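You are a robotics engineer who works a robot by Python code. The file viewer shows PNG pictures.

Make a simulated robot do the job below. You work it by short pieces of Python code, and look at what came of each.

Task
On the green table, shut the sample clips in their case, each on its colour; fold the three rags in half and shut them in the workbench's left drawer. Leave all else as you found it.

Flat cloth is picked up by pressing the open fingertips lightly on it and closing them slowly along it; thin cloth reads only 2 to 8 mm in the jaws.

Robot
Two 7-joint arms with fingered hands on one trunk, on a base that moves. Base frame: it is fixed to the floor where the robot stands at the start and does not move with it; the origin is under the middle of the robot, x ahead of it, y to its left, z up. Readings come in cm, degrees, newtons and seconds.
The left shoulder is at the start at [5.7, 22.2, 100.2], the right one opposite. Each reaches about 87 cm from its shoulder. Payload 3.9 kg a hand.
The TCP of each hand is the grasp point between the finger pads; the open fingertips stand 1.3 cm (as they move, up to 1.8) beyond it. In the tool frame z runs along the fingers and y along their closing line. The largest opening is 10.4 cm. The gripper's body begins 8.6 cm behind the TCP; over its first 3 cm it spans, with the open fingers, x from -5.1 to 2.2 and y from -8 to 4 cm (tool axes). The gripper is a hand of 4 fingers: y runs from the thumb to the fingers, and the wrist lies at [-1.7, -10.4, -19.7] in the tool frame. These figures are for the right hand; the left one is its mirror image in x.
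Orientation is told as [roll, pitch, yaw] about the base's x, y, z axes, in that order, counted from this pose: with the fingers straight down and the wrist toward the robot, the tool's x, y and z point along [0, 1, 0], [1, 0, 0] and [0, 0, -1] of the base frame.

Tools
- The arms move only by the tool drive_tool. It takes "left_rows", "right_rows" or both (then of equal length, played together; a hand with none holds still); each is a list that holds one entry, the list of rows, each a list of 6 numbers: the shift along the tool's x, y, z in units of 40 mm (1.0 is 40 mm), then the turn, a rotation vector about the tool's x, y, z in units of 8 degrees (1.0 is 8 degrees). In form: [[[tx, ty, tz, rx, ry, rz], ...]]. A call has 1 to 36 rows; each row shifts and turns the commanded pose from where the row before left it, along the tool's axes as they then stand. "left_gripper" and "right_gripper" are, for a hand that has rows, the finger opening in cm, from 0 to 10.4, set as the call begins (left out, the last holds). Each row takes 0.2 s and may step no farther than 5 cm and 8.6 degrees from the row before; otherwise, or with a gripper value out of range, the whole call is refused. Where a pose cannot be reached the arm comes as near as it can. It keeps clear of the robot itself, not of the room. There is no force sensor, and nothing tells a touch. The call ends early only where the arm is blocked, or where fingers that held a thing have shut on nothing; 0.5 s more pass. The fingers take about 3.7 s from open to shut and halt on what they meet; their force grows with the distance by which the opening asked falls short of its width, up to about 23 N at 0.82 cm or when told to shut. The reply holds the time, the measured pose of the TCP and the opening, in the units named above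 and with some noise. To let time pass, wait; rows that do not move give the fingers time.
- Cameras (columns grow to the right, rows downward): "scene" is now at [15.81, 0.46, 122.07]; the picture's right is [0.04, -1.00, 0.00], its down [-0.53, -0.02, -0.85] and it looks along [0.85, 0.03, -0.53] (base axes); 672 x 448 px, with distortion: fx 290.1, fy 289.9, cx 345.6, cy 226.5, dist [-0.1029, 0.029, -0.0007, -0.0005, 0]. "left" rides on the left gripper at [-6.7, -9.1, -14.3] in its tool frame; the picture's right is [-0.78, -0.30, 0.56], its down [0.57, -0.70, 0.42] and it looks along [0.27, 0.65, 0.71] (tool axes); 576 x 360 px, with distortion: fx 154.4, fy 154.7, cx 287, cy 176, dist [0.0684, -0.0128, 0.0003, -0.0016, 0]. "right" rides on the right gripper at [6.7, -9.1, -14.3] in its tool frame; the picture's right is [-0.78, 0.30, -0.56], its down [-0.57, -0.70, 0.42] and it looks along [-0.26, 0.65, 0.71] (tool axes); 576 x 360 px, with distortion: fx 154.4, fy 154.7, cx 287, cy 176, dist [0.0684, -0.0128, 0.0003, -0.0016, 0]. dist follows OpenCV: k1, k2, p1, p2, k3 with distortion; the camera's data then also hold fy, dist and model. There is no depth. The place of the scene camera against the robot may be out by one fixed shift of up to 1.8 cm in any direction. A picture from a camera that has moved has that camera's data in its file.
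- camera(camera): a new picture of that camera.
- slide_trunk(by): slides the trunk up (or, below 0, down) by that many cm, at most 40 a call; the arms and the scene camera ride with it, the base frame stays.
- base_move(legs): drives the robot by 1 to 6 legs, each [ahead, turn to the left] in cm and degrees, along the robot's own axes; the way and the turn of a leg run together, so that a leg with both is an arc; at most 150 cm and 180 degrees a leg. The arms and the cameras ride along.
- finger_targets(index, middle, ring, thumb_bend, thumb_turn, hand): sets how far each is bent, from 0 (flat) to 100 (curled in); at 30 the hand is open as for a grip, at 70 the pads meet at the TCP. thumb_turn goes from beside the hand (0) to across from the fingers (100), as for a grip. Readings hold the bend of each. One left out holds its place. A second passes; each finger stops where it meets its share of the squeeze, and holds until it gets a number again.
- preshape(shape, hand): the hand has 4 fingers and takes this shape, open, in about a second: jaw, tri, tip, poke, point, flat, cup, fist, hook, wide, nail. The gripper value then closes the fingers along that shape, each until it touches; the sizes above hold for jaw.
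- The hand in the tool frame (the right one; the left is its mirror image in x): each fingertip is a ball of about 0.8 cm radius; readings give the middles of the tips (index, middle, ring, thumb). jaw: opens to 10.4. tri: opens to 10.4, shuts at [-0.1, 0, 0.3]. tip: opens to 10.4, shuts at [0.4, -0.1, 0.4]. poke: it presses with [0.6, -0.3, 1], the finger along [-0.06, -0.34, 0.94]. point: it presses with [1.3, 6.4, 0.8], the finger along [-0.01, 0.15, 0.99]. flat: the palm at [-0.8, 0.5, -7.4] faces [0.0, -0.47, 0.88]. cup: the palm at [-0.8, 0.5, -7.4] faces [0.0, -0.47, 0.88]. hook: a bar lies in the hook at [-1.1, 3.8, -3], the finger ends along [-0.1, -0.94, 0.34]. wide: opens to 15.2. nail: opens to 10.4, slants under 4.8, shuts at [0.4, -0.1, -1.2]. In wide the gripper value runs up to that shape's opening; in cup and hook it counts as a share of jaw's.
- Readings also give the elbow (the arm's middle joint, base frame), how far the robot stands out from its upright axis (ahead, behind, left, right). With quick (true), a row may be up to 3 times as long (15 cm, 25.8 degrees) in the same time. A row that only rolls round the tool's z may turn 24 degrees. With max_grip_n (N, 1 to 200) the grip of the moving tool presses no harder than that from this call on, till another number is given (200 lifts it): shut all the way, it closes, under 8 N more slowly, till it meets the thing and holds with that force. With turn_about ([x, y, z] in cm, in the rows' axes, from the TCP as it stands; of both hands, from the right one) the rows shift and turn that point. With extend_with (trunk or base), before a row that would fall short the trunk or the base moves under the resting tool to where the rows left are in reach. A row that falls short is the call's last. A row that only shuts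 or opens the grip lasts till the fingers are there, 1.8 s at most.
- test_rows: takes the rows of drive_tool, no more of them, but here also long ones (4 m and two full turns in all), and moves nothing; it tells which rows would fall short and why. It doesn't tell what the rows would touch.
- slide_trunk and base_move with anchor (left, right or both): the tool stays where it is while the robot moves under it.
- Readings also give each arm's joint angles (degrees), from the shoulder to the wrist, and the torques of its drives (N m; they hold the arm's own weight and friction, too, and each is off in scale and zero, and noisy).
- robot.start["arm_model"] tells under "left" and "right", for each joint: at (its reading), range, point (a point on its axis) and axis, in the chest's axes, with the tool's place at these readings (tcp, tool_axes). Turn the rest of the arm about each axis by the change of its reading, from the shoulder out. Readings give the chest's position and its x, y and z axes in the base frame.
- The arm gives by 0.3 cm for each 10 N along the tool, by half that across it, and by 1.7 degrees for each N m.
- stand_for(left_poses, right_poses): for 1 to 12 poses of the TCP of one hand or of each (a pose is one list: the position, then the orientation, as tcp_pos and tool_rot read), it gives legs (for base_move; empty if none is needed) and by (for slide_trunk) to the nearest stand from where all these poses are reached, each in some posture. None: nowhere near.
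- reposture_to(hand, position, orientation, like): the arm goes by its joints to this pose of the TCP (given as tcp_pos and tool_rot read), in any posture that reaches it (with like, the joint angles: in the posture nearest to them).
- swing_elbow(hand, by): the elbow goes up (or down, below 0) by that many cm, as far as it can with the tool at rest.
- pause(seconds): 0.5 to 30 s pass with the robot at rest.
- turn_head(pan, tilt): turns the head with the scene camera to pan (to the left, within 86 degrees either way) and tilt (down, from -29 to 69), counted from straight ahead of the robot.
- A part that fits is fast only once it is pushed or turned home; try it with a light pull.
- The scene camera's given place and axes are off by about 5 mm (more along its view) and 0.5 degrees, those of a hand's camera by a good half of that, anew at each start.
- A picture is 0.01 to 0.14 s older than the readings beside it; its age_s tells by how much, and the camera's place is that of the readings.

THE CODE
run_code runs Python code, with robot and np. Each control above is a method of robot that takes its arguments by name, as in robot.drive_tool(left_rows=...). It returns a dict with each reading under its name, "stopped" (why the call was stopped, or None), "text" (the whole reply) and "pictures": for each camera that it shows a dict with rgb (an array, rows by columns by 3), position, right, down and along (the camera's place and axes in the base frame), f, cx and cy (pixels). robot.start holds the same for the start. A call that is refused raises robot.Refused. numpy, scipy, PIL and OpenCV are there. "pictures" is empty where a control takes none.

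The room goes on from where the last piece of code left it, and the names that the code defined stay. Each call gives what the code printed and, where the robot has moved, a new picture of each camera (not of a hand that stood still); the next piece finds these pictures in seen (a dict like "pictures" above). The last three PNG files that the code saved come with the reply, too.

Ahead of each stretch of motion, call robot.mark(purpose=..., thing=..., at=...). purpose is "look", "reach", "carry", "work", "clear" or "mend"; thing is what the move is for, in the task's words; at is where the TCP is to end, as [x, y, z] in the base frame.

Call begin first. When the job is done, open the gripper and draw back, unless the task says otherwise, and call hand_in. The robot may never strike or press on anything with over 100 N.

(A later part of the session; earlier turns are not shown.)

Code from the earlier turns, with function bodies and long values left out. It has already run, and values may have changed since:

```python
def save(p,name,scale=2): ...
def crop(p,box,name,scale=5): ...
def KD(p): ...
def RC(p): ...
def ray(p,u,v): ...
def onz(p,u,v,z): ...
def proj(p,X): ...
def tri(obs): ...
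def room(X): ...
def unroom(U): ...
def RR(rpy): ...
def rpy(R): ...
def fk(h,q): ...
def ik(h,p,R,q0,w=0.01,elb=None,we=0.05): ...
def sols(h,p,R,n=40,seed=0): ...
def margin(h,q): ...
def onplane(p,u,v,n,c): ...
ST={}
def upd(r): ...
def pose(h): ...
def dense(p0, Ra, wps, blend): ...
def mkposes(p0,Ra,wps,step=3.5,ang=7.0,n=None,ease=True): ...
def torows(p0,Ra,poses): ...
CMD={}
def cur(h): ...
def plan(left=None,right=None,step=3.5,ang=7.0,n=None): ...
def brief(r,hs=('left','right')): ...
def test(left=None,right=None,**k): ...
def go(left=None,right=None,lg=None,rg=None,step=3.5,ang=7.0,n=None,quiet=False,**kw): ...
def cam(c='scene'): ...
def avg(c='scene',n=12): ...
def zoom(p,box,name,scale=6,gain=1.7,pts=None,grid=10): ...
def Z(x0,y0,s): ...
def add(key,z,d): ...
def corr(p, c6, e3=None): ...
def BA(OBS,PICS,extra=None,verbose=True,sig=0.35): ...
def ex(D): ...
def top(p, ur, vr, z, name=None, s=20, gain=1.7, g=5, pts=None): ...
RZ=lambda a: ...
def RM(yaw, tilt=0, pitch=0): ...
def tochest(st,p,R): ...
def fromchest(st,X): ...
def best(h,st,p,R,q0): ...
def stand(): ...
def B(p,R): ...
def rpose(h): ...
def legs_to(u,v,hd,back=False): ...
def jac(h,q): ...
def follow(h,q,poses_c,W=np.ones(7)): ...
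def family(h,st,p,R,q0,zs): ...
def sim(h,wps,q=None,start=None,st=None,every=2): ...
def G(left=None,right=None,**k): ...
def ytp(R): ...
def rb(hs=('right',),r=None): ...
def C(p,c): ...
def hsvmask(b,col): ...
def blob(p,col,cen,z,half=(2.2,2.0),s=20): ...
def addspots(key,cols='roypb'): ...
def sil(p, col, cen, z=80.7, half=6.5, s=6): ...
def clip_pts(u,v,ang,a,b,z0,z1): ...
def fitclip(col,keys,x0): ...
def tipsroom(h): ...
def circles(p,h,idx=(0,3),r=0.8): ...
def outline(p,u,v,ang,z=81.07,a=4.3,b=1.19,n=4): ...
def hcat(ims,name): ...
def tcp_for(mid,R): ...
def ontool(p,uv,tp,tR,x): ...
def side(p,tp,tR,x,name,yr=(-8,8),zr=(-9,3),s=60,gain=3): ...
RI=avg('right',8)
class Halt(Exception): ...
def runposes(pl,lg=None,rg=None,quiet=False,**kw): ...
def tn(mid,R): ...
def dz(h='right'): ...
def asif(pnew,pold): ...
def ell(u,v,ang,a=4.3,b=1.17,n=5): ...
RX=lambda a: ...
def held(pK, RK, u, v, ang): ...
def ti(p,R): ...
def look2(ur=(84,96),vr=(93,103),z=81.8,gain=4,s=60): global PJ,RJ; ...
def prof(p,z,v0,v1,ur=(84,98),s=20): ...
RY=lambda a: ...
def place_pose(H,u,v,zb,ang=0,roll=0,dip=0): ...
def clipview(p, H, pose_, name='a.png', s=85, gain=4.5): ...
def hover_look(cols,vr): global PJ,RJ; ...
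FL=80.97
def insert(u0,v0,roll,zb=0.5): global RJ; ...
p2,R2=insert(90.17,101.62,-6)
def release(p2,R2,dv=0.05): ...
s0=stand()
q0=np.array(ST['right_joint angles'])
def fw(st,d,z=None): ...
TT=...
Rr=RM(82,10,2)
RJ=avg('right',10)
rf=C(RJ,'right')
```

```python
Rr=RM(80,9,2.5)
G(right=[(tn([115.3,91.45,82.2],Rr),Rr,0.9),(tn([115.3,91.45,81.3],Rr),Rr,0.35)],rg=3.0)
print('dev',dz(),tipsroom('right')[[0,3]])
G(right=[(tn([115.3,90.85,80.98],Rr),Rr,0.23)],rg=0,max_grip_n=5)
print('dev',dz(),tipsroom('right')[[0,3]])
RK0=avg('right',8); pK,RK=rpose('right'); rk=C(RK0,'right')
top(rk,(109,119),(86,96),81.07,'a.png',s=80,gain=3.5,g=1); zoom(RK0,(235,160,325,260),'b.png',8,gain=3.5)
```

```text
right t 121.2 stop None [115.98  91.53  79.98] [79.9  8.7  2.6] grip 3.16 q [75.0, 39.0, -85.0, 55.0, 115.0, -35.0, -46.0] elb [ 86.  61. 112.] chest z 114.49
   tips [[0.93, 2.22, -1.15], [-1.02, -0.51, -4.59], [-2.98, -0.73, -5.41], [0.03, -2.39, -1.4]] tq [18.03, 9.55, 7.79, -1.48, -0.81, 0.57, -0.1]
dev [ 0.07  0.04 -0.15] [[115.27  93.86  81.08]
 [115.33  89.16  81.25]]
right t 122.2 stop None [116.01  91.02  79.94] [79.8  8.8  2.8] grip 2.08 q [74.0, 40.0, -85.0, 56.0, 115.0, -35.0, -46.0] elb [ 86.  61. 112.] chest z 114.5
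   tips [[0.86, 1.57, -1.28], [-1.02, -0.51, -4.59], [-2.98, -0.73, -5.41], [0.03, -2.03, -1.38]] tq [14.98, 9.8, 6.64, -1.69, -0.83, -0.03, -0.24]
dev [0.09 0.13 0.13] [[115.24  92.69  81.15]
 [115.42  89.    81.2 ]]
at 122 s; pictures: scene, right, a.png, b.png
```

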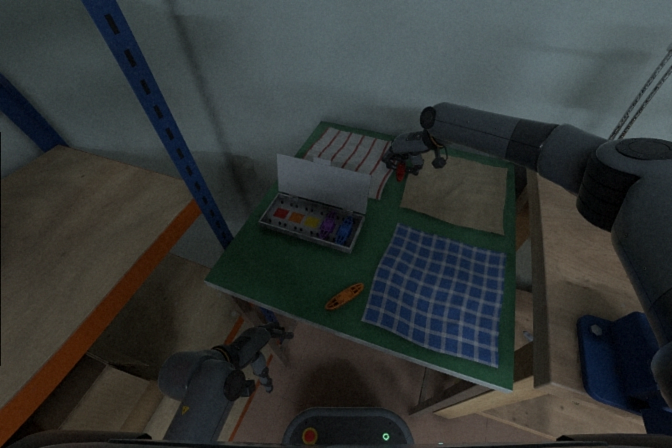

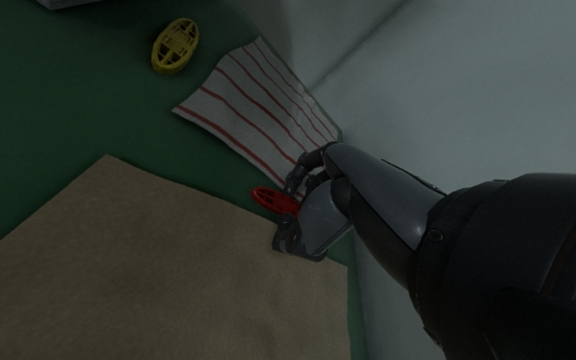

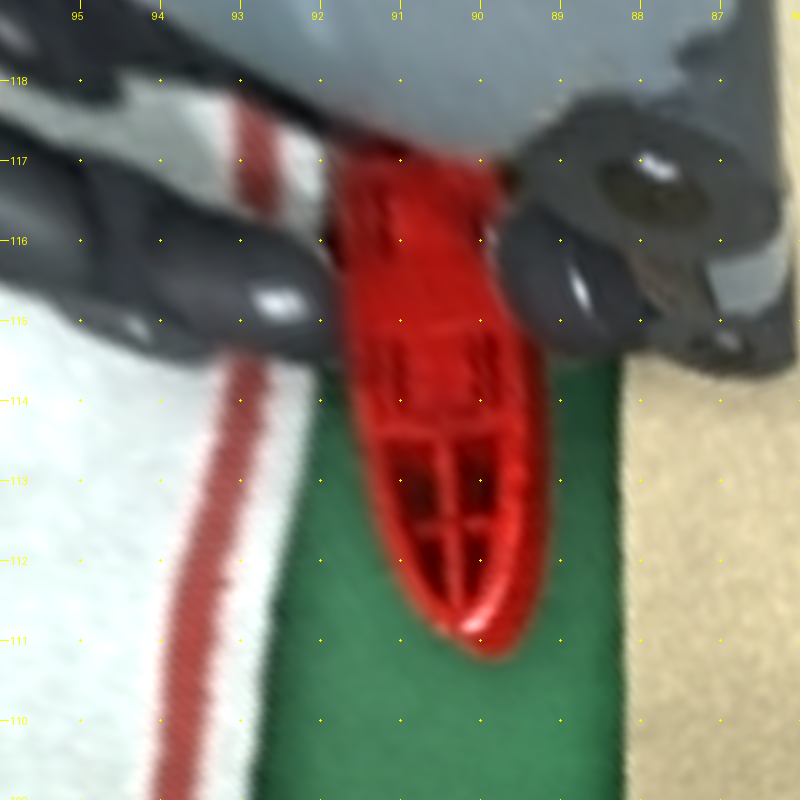

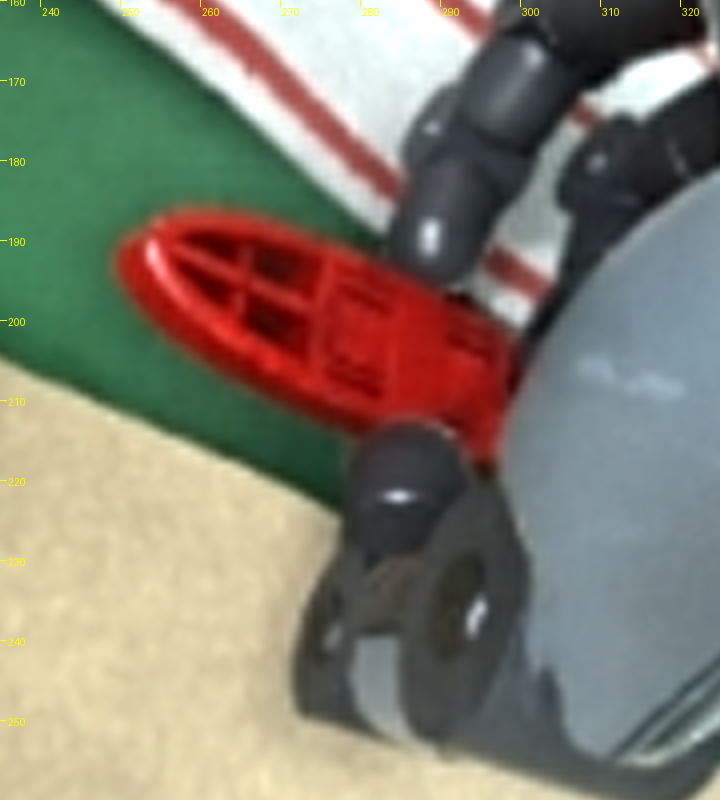

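```python
robot.mark(purpose="carry", thing="red sample clip", at=unroom([91,114,81.2]).tolist())
G(right=[(tn([115.3,90.85,81.1],Rr),Rr,0.05),(tn([115.3,90.85,83.2],Rr),Rr,0.55)])
RJ=avg('right',8); zoom(RJ,(225,150,335,260),'b.png',7,gain=3)
top(C(asif(RJ,RK0),'right'),(109,119),(86,96),81.07,'a.png',s=80,gain=3.5,g=1);
```

```text
right t 124.1 stop None [116.01  90.97  81.88] [79.9  8.8  2.6] grip 1.76 q [77.0, 42.0, -87.0, 59.0, 116.0, -35.0, -44.0] elb [ 86.  60. 113.] chest z 114.4
   tips [[0.92, 1.53, -1.23], [-1.09, -0.19, -5.43], [-2.97, -0.54, -6.19], [0.02, -1.8, -1.33]] tq [17.14, 10.1, 8.96, -2.11, -0.69, 0.41, -0.18]
at 124 s; pictures: scene, right, b.png, a.png
```

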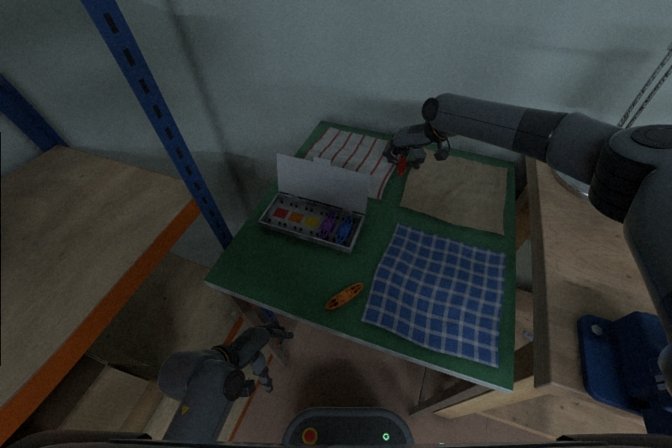

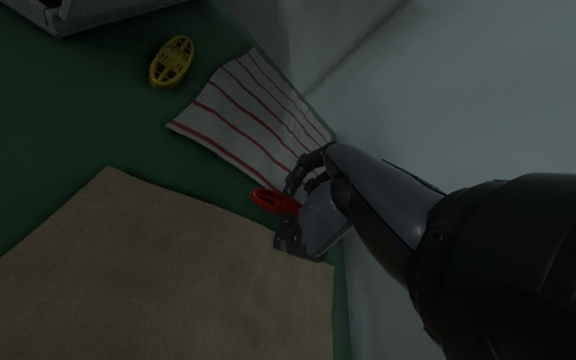

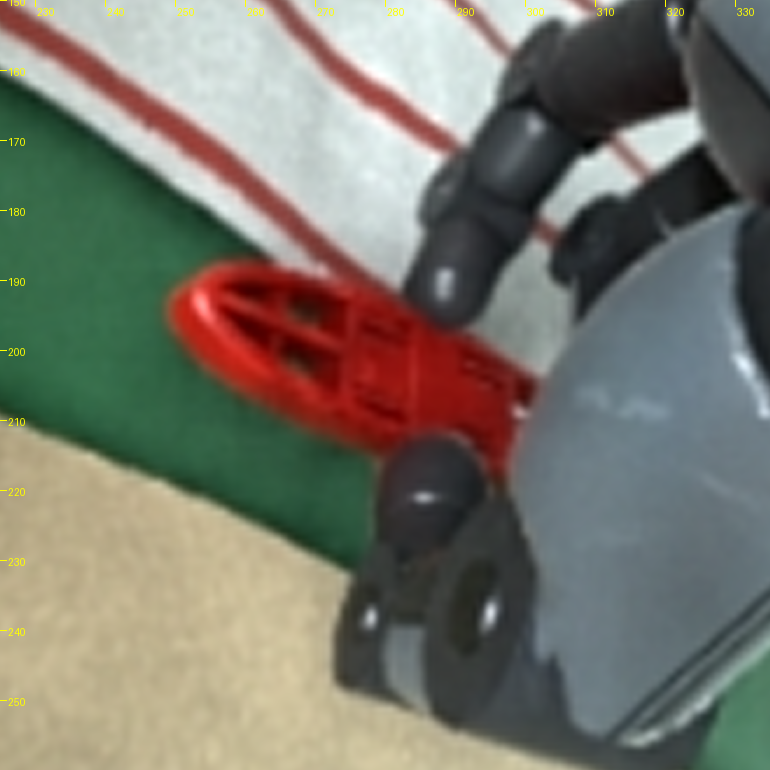

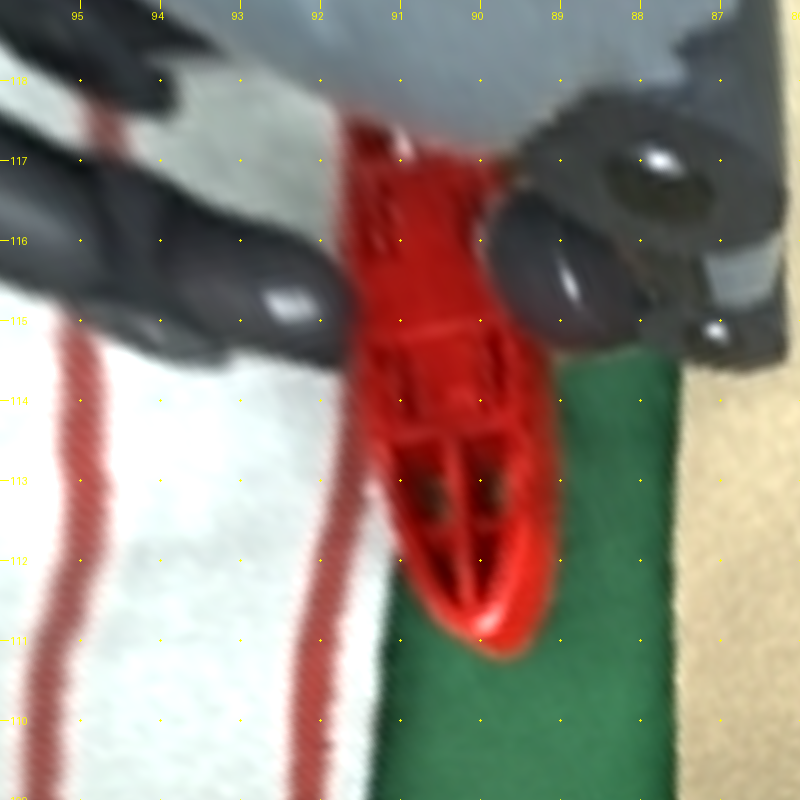

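```python
H=held(pK,RK,115.3,90.53,6)
ph,Rh=place_pose(H,90.3,113.6,FL+2.3,0,6,6); print(ph,ytp(Rh))
w=[((112,88.5,84),Rr,2),((104,86.8,84.3),Rr,3),((94.5,86.8,84.3),Rr,3.2),((90,91,84.3),Rh,3),((90,108,84.3),Rh,3.5),(ph+[0,0,0.6],Rh,2.5),(ph,Rh,0.6)]
G(right=w)
hover_look('',(104,119))
rf=C(RJ,'right')
```

```text
[ 91.08 114.04  83.12] [72.65 12.8  10.44]
right t 128.7 stop None [ 91.21 114.02  83.05] [72.5 12.5 10.5] grip 1.76 q [73.0, 25.0, -90.0, 89.0, 28.0, -40.0, 52.0] elb [ 85.  67. 108.] chest z 114.45
   tips [[0.92, 1.53, -1.23], [-1.09, -0.19, -5.43], [-2.97, -0.54, -6.19], [0.02, -1.8, -1.33]] tq [13.81, 5.05, 10.98, 0.25, -1.39, 0.25, -0.09]
dev [ 0.13 -0.02 -0.07]
at 129 s; pictures: scene, right, a.png
```

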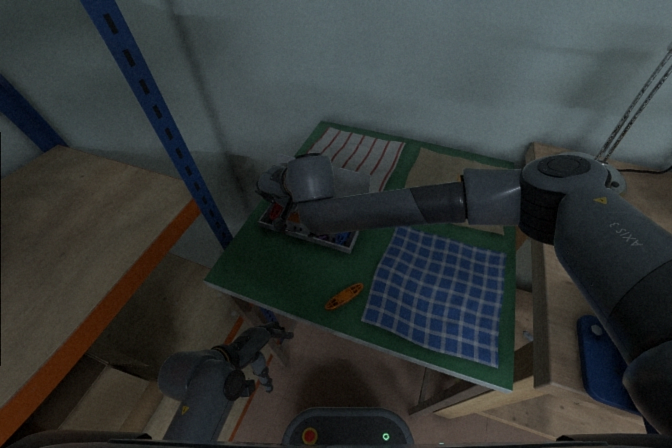

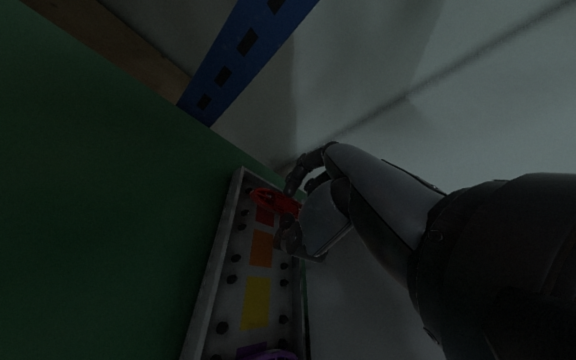

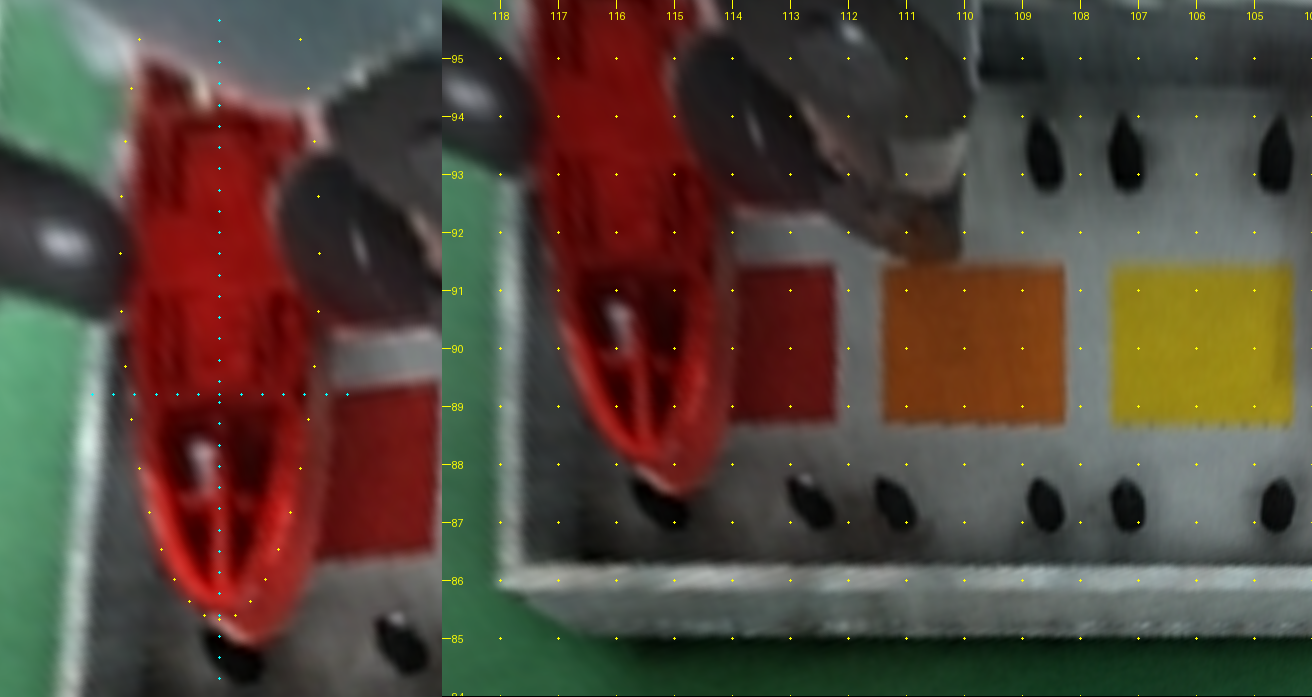

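```python
p2,R2=insert(90.03,113.76,6)
```

```text
right t 130.6 stop None [ 90.6  114.24  81.39] [72.9  9.7  9.6] grip 1.76 q [73.0, 24.0, -91.0, 87.0, 30.0, -37.0, 53.0] elb [ 84.  68. 108.] chest z 114.44
   tips [[0.92, 1.53, -1.23], [-1.09, -0.19, -5.43], [-2.97, -0.54, -6.19], [0.02, -1.8, -1.33]] tq [13.01, 3.58, 9.88, -0.08, -1.13, 0.28, -0.2]
dev [0.07 0.04 0.02]
clip bottom centre [ 89.83 113.8   81.59]
at 131 s; pictures: scene, right, a.png
```

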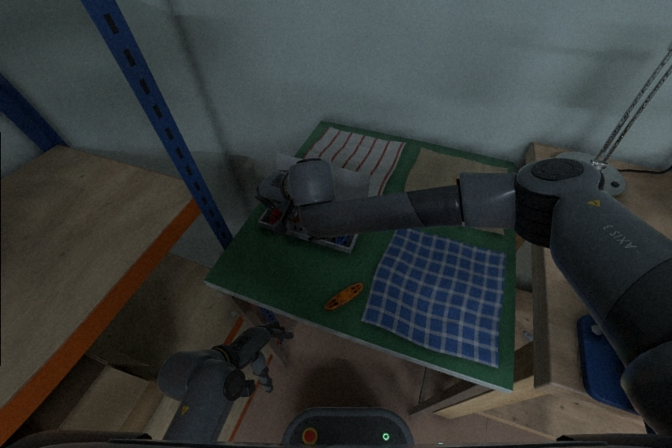

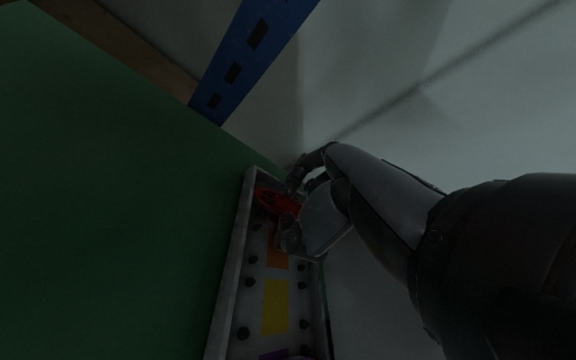

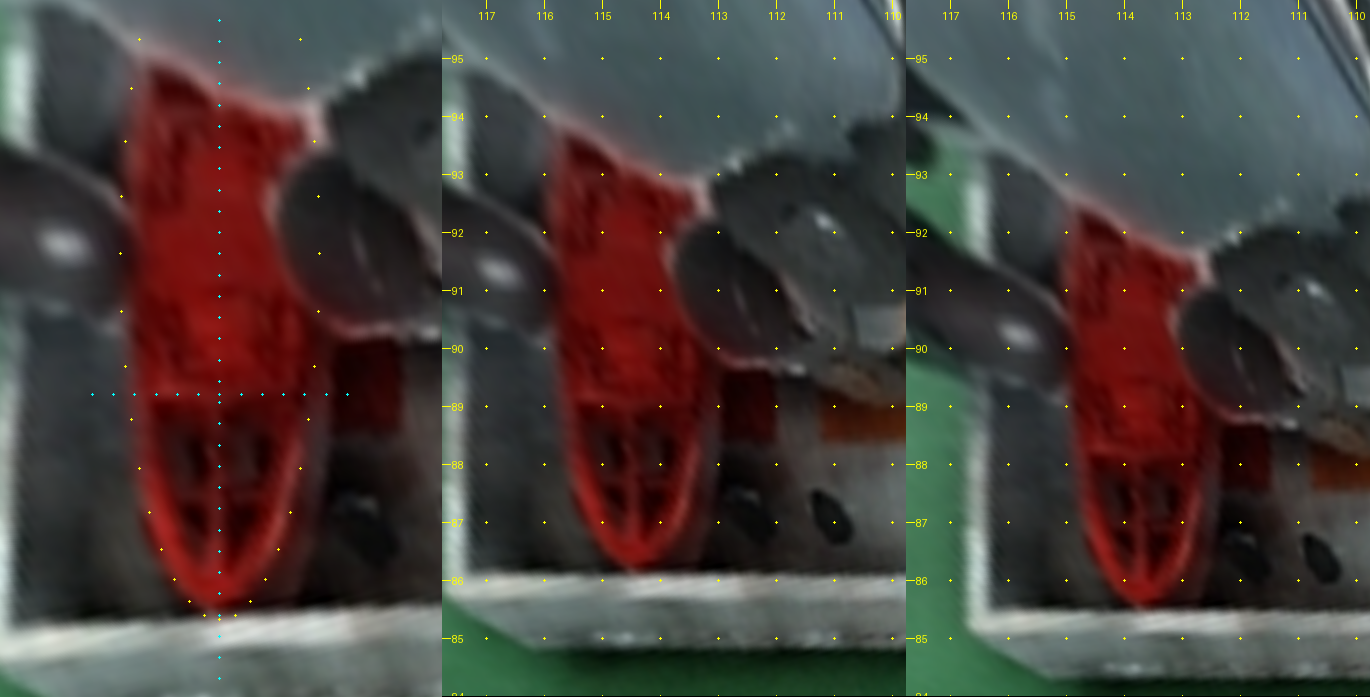

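```python
robot.mark(purpose="clear", thing="red sample clip", at=(unroom(p2+[0,0,3.5])).tolist())
release(p2,R2,-0.05)
look2(ur=(83,98),vr=(107,119),s=55,z=81.8)
```

```text
right t 133.4 stop None [ 90.69 114.19  84.96] [72.9  9.8  9.5] grip 3.35 q [76.0, 26.0, -90.0, 91.0, 34.0, -40.0, 51.0] elb [ 85.  67. 110.] chest z 114.43
   tips [[0.9, 2.28, -1.16], [-1.1, -0.42, -4.61], [-3.01, -0.67, -5.39], [-0.05, -2.4, -1.28]] tq [14.24, 4.99, 10.54, 0.01, -1.2, 0.26, -0.17]
at 133 s; pictures: scene, right, a.png
```

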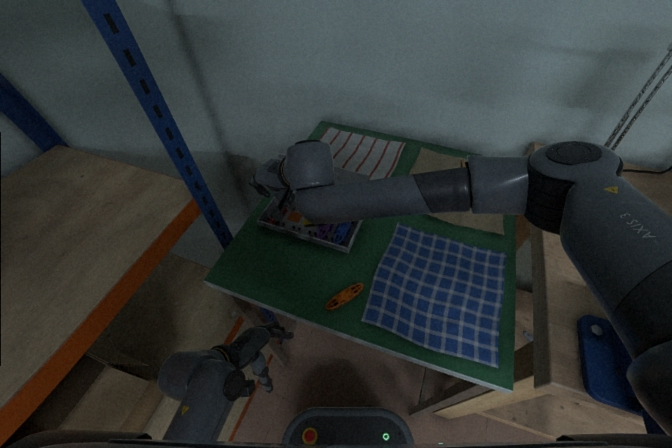

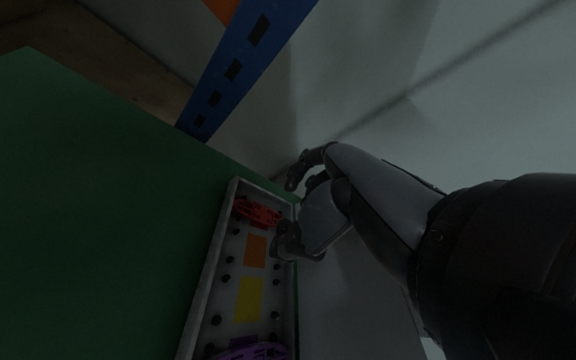

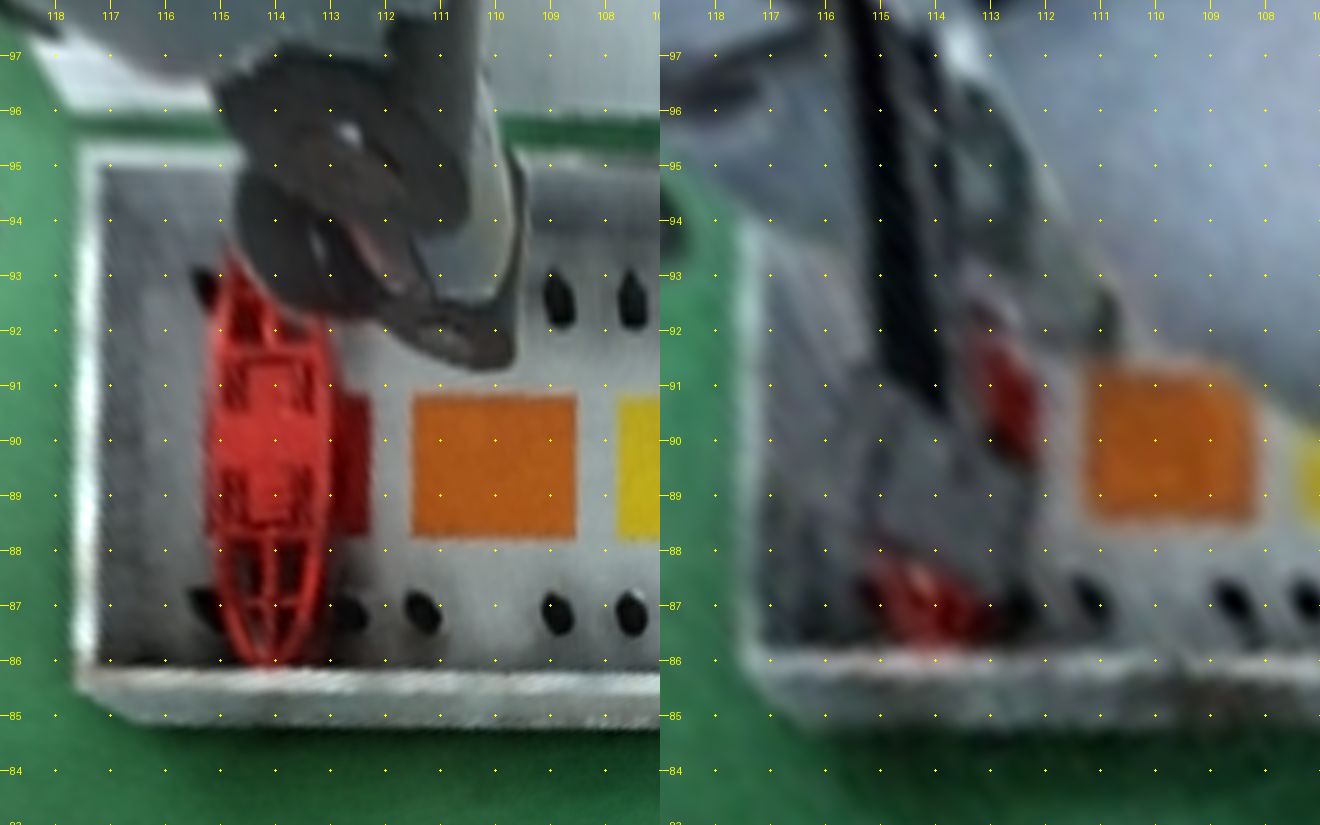

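```python
robot.mark(purpose="reach", thing="yellow sample clip", at=unroom([100.1,100.4,81.6]).tolist())
MIDW=np.array([0.58,-0.11,0.2])
def tw(mid,R): return np.array(mid,float)-R@MIDW
Ry=RM(94,-11,0)
w=[((88.5,108,85.5),RM(78,9,5)),((88.5,92,85.5),RM(84,6,2)),((92,85.5,85.5),RM(88,0,0)),((100.5,85.5,85),Ry),(tw([100.6,91,83.2],Ry),Ry,2.5),(tw([100.3,99.0,83.0],Ry),Ry,2)]
sim('right',[x[:2] for x in w],every=4)
G(right=w[:2],step=3.8)
G(right=w[2:],rg=10.4,step=3.2)
RJ=avg('right',8); PJ=avg('scene',8); rf=C(RJ,'right')
top(rf,(95,104),(92,107),81.07,'a.png',s=70,gain=4.5,g=1,pts=ell(99.6,100.35,100)); zoom(PJ,(290,140,420,240),'b.png',8,gain=3)
```

```text
[ 88. 105.  86.] [ 77.  43. -92. 110.  41. -40.  45.] e0.0 m34 elb [ 86.  60. 113.]
[88. 95. 86.] [ 77.  63. -96. 125.  47. -33.  36.] e0.0 m19 elb [ 84.  50. 116.]
[92. 86. 86.] [  90.   75. -106.  124.   93.  -24.   -7.] e0.0 m20 elb [ 81.  47. 122.]
[101.  88.  84.] [ 81.  56. -90.  83. 132. -49. -47.] e0.0 m32 elb [ 85.  54. 117.]
[101.  99.  83.] [ 82.  36. -89.  66. 130. -49. -43.] e0.0 m34 elb [ 86.  64. 115.]
right t 135.3 stop None [88.56 91.97 85.5 ] [83.7  5.9  2.4] grip 3.35 q [78.0, 68.0, -99.0, 128.0, 48.0, -29.0, 33.0] elb [ 83.  48. 118.] chest z 114.41
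   tips [[0.9, 2.28, -1.16], [-1.1, -0.42, -4.61], [-3.01, -0.67, -5.39], [-0.05, -2.4, -1.28]] tq [10.95, 5.8, 9.6, -0.35, -1.07, 0.39, -0.19]
right t 138.6 stop None [101.02  99.13  83.  ] [ 94.1 -11.3  -0.1] grip 10.39 q [80.0, 36.0, -85.0, 65.0, 127.0, -51.0, -42.0] elb [ 86.  64. 114.] chest z 114.58
   tips [[1.2, 5.81, 0.33], [-1.1, -0.42, -4.61], [-3.01, -0.67, -5.39], [-0.05, -5.9, 0.07]] tq [16.73, 8.58, 8.85, -1.35, -0.44, 0.27, -0.14]
at 139 s; pictures: scene, right, a.png, b.png
```

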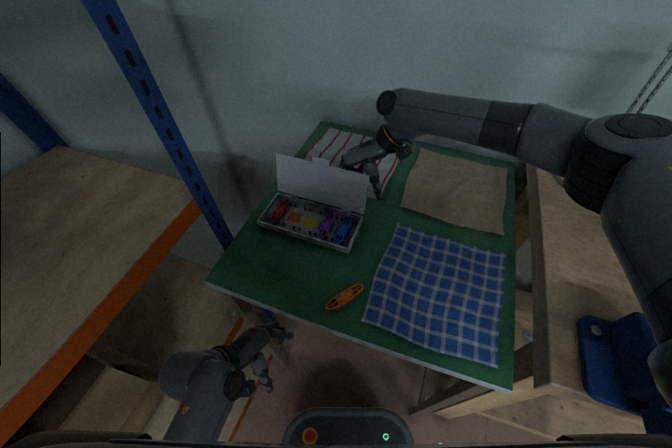

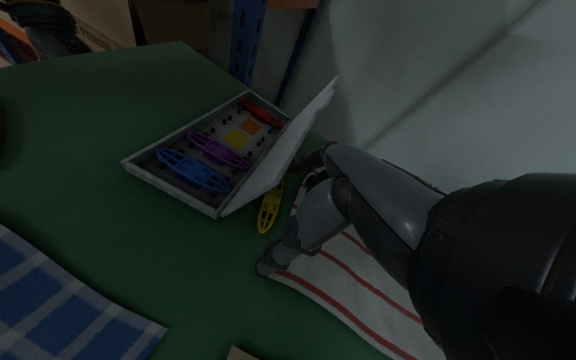

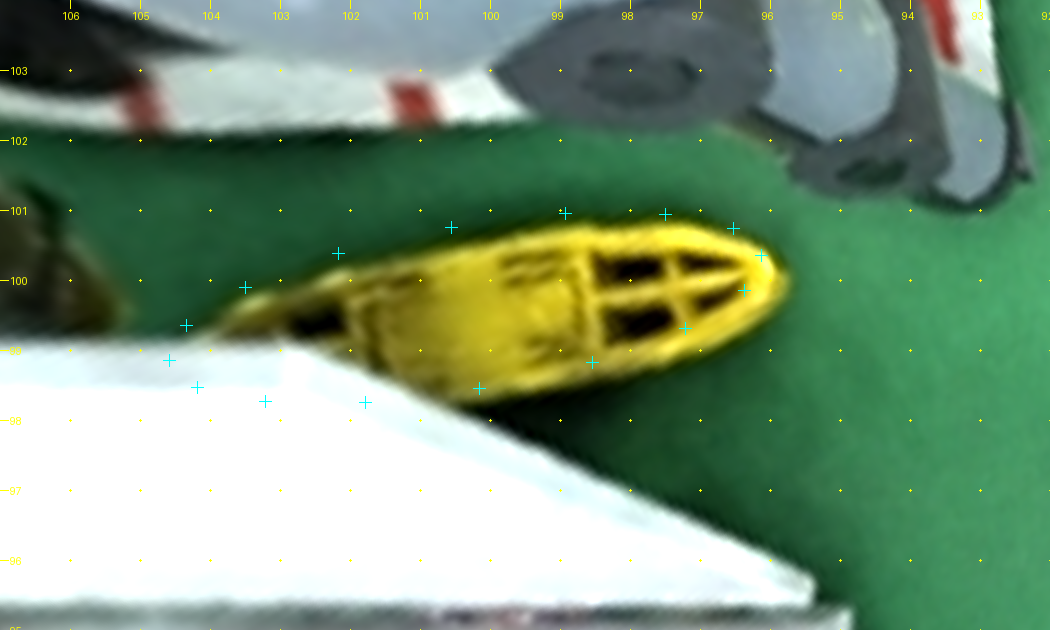

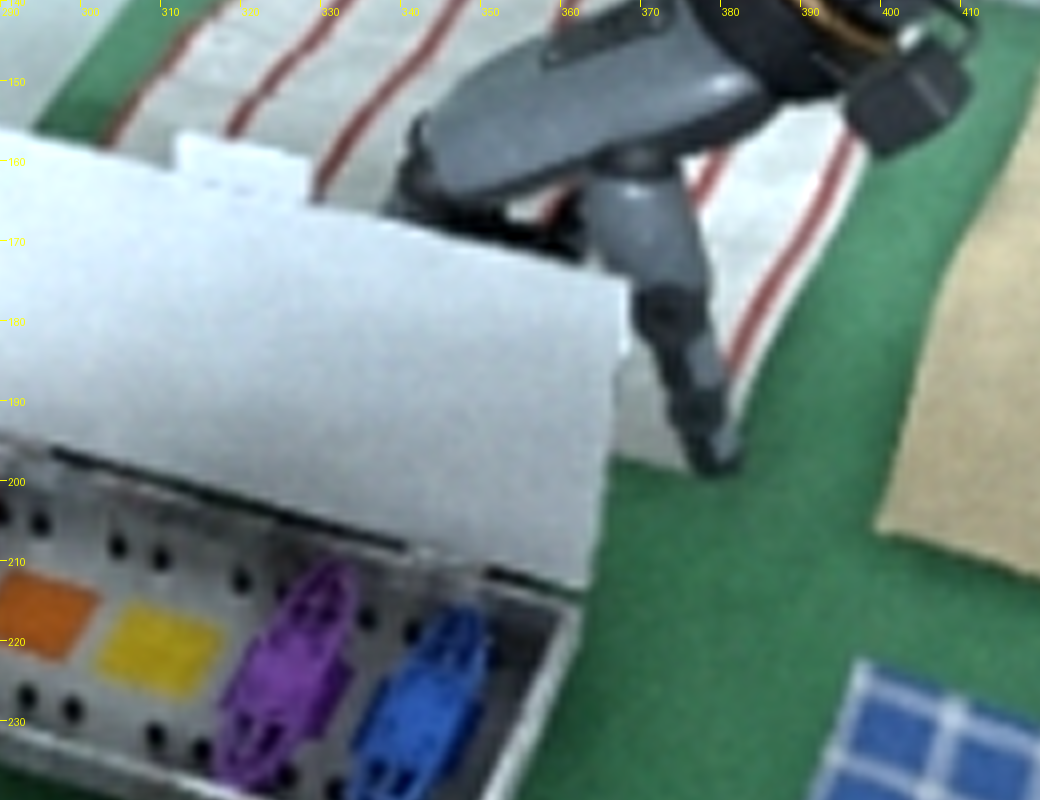

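```python
G(right=[(tw([99.5,100.35,82.4],Ry),Ry,0.7),(tw([99.47,100.35,81.25],Ry),Ry,0.35)])
print('dev',dz(),tipsroom('right')[[0,3]])
RJ=avg('right',8); rf=C(RJ,'right'); zoom(rf,(235,140,335,290),'b.png',7,gain=3.5,pts=circles(rf,'right'))
top(rf,(95,104),(92,107),81.07,'a.png',s=70,gain=4.5,g=1,pts=ell(99.48,100.25,100));
```

```text
right t 140.2 stop None [100.17 100.51  81.26] [ 94.  -11.3   0. ] grip 10.39 q [79.0, 33.0, -85.0, 64.0, 125.0, -50.0, -41.0] elb [ 86.  65. 113.] chest z 114.58
   tips [[1.2, 5.81, 0.33], [-1.1, -0.42, -4.61], [-3.01, -0.67, -5.39], [-0.05, -5.9, 0.07]] tq [16.74, 8.36, 8.72, -1.22, -0.46, 0.29, -0.12]
dev [ 0.1   0.   -0.08] [[ 98.52 106.21  81.17]
 [100.61  94.62  81.18]]
at 140 s; pictures: scene, right, b.png, a.png
```

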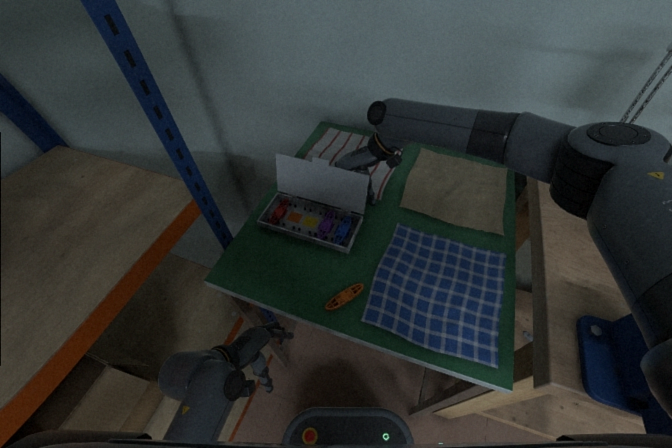

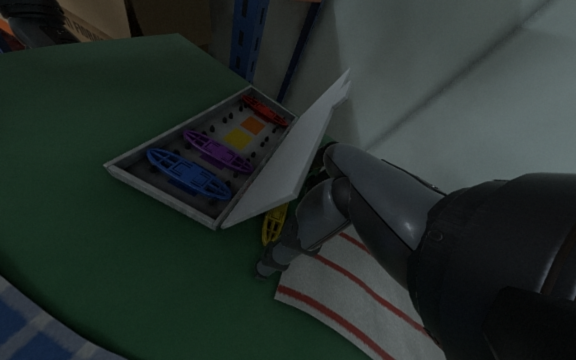

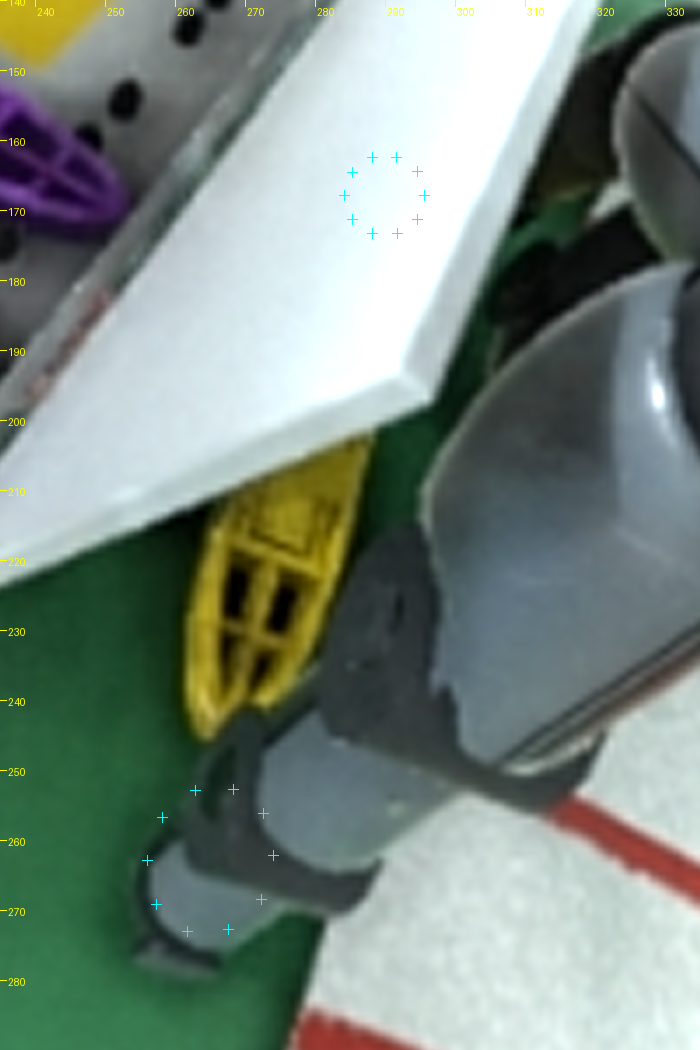

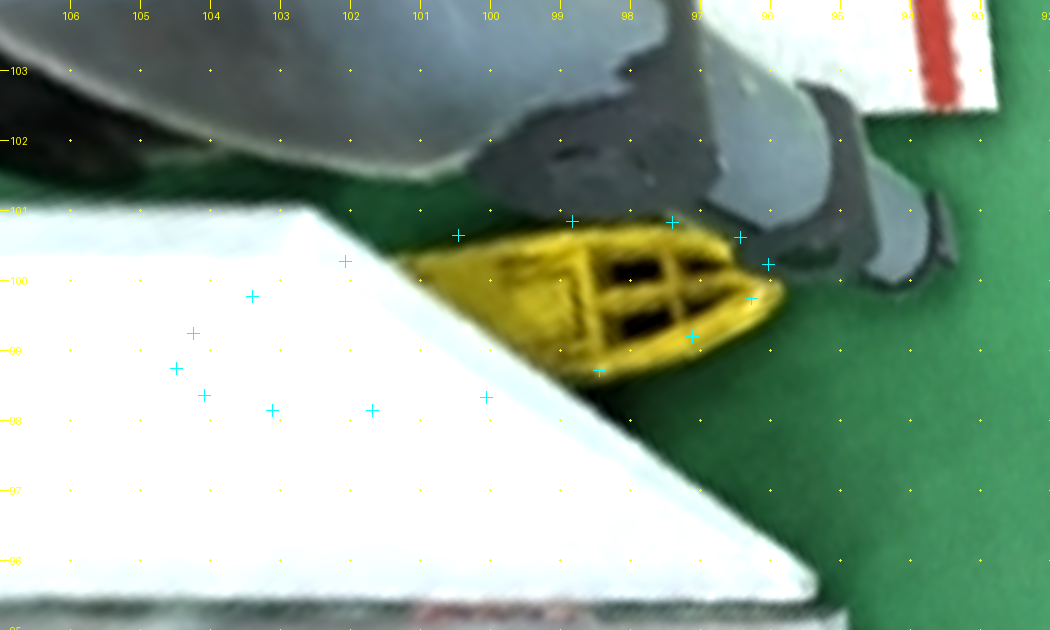

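```python
G(right=[(tw([99.37,100.35,81.1],Ry),Ry,0.1)],rg=0,max_grip_n=3,n=7)
print('dev',dz(),tipsroom('right')[[0,3]])
RJ=avg('right',6); rf=C(RJ,'right')
top(rf,(95,104),(92,107),81.07,'a.png',s=70,gain=4.5,g=1,pts=ell(99.48,100.25,100));
```

```text
right t 142.5 stop None [100.11 100.5   81.3 ] [ 93.9 -11.1  -0.3] grip 8.56 q [79.0, 33.0, -85.0, 64.0, 125.0, -50.0, -41.0] elb [ 86.  65. 113.] chest z 114.59
   tips [[1.11, 4.79, 0.5], [-1.11, -0.38, -5.12], [-3.01, -0.65, -5.84], [-0.08, -5.15, 0.31]] tq [15.19, 6.42, 6.98, -1.47, -0.47, -0.15, -0.17]
dev [ 0.14 -0.    0.11] [[ 98.6  105.19  81.  ]
 [100.49  95.36  81.01]]
at 143 s; pictures: scene, right, a.png
```

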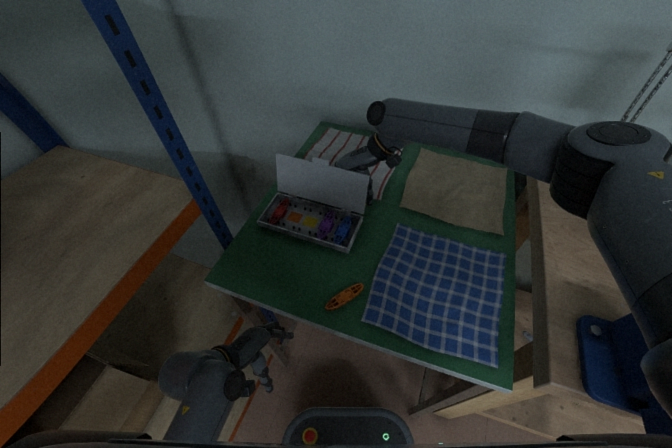

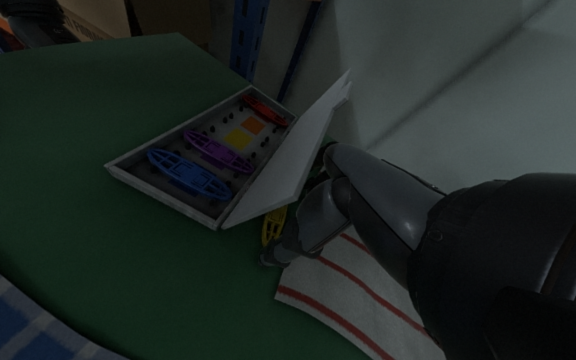

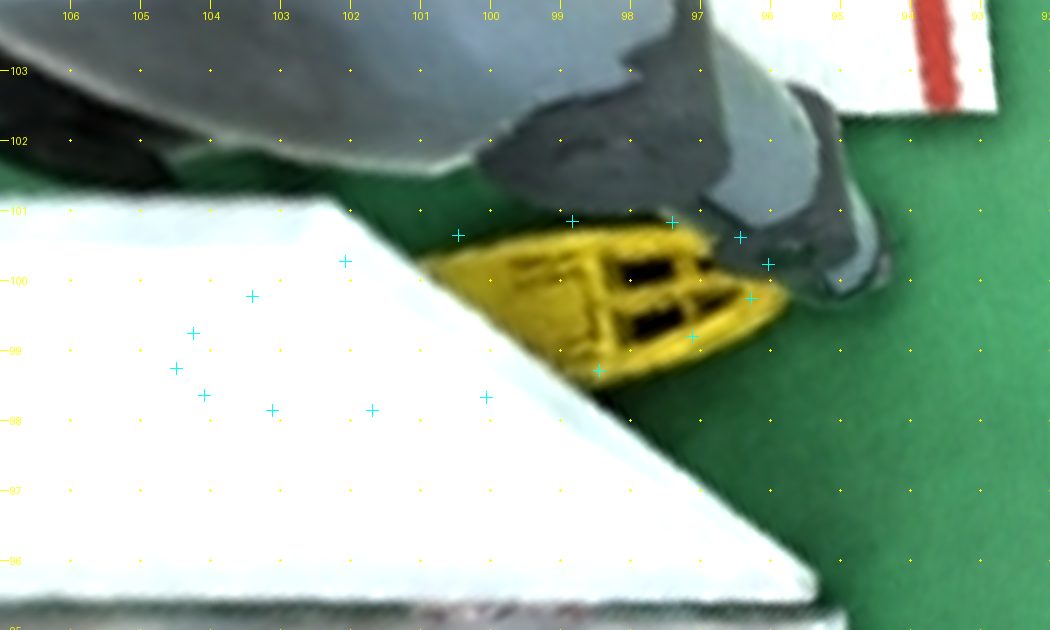

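```python
robot.mark(purpose="carry", thing="yellow sample clip", at=unroom([100.1,90,81.4]).tolist())
Ry2=RM(90,-11,0); Ry3=RM(87,-11,0)
G(right=[(tw([99.37,99.8,81.3],Ry),Ry,0.3),(tw([99.4,95,81.3],Ry2),Ry2,1.2),(tw([99.45,90.0,81.3],Ry3),Ry3,1.2)])
RJ=avg('right',6); rf=C(RJ,'right')
top(rf,(94,105),(82,98),81.07,'a.png',s=65,gain=3.5,g=1);
```

```text
right t 145.4 stop None [100.21  90.02  81.33] [ 87.  -11.2  -0.2] grip 8.45 q [78.0, 54.0, -91.0, 86.0, 126.0, -41.0, -37.0] elb [ 86.  55. 116.] chest z 114.64
   tips [[1.13, 4.96, 0.49], [-1.11, -0.38, -5.12], [-3.01, -0.65, -5.84], [0.15, -5.06, 0.3]] tq [14.61, 8.66, 10.05, -1.4, -0.42, 0.23, -0.15]
at 145 s; pictures: scene, right, a.png
```

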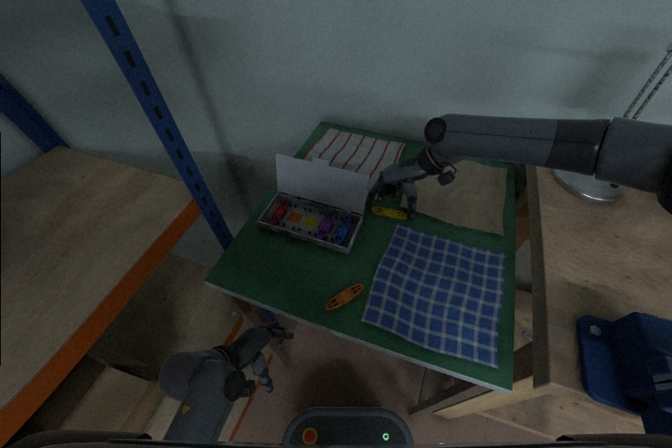

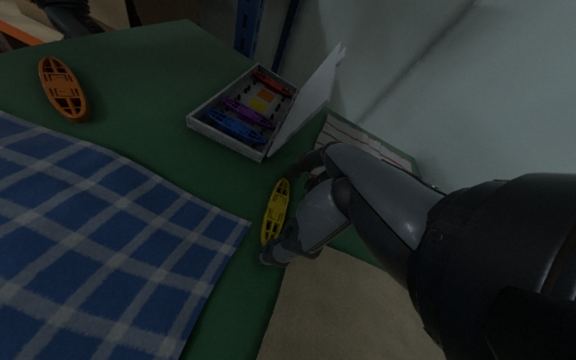

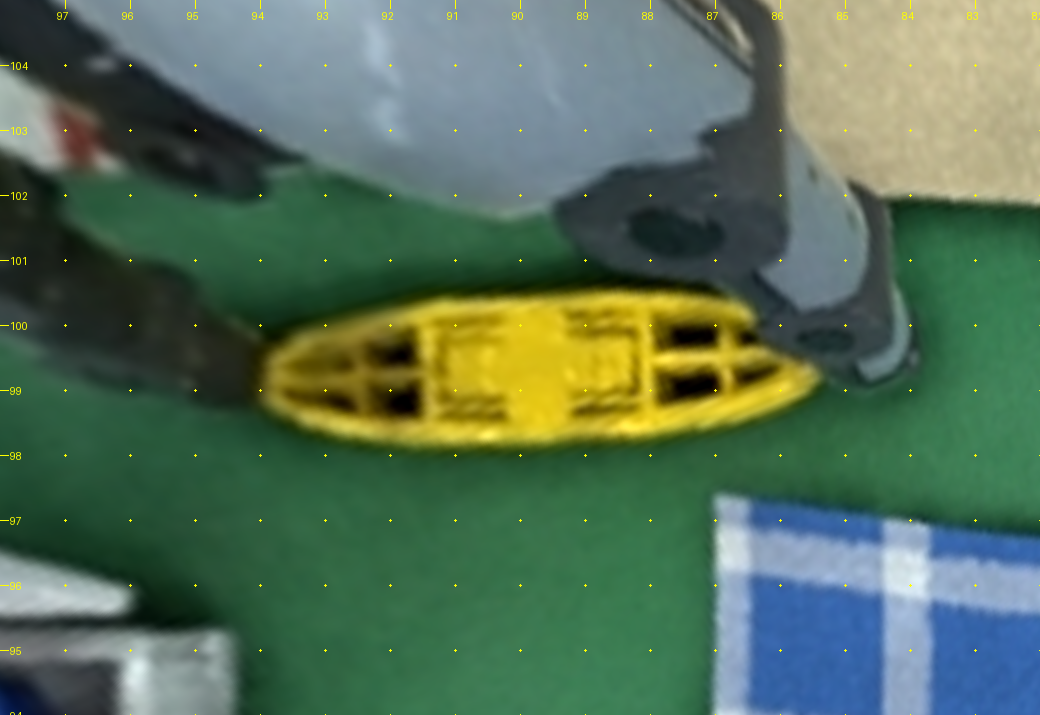

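```python
robot.mark(purpose="reach", thing="yellow sample clip", at=unroom([99.3,89.3,79.8]).tolist())
Rq=RM(-9,5,1.5)
w=[(tw([99.45,90.0,81.45],Ry3),Ry3,0.08),(tw([99.7,89.8,84.2],Ry3),Ry3,1.2)]
G(right=w,rg=9.8,max_grip_n=200)
w=[((100.2,89.2,84.3),RM(60,-6,0)),(tn([99.5,89.6,84.6],Rq),Rq)]
sim('right',w,every=3)
G(right=w,rg=3.4,ang=7.5)
RJ=avg('right',8); rf=C(RJ,'right')
top(rf,(94,105),(82,98),81.07,'a.png',s=65,gain=3.5,g=1,pts=ell(99.35,89.7,93));
```

```text
right t 148.1 stop None [100.48  89.9   84.26] [ 87.1 -11.2  -0.2] grip 9.75 q [82.0, 56.0, -91.0, 88.0, 128.0, -42.0, -36.0] elb [ 85.  54. 117.] chest z 114.51
   tips [[1.21, 5.65, 0.43], [-1.12, -0.5, -4.64], [-2.99, -0.7, -5.44], [-0.04, -5.71, 0.1]] tq [15.2, 7.59, 10.17, -2.14, -0.34, 0.15, -0.18]
[100.  89.  84.] [  99.   59. -118.  105.  105.  -15.    8.] e0.0 m29 elb [ 84.  54. 124.]
[100.  89.  84.] [  94.   63. -119.  112.   45.  -24.   76.] e0.0 m28 elb [ 84.  52. 122.]
[100.  89.  84.] [  91.   59. -113.  115.   39.  -46.   97.] e0.0 m29 elb [ 85.  53. 121.]
[100.  89.  84.] [  91.   52. -111.  113.   45.  -66.  113.] e0.0 m31 elb [ 86.  57. 120.]
[100.  89.  83.] [  91.   46. -109.  110.   52.  -77.  122.] e0.0 m34 elb [ 86.  60. 119.]
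right t 151.5 stop None [99.68 89.05 83.36] [-9.2  4.9  1.4] grip 3.35 q [87.0, 47.0, -105.0, 109.0, 50.0, -80.0, 120.0] elb [ 86.  59. 118.] chest z 114.39
   tips [[0.95, 2.41, -1.12], [-1.12, -0.5, -4.64], [-2.99, -0.7, -5.44], [0.04, -2.47, -1.35]] tq [13.32, 6.34, 9.06, -1.62, -1.6, -0.71, -0.14]
at 152 s; pictures: scene, right, a.png
```

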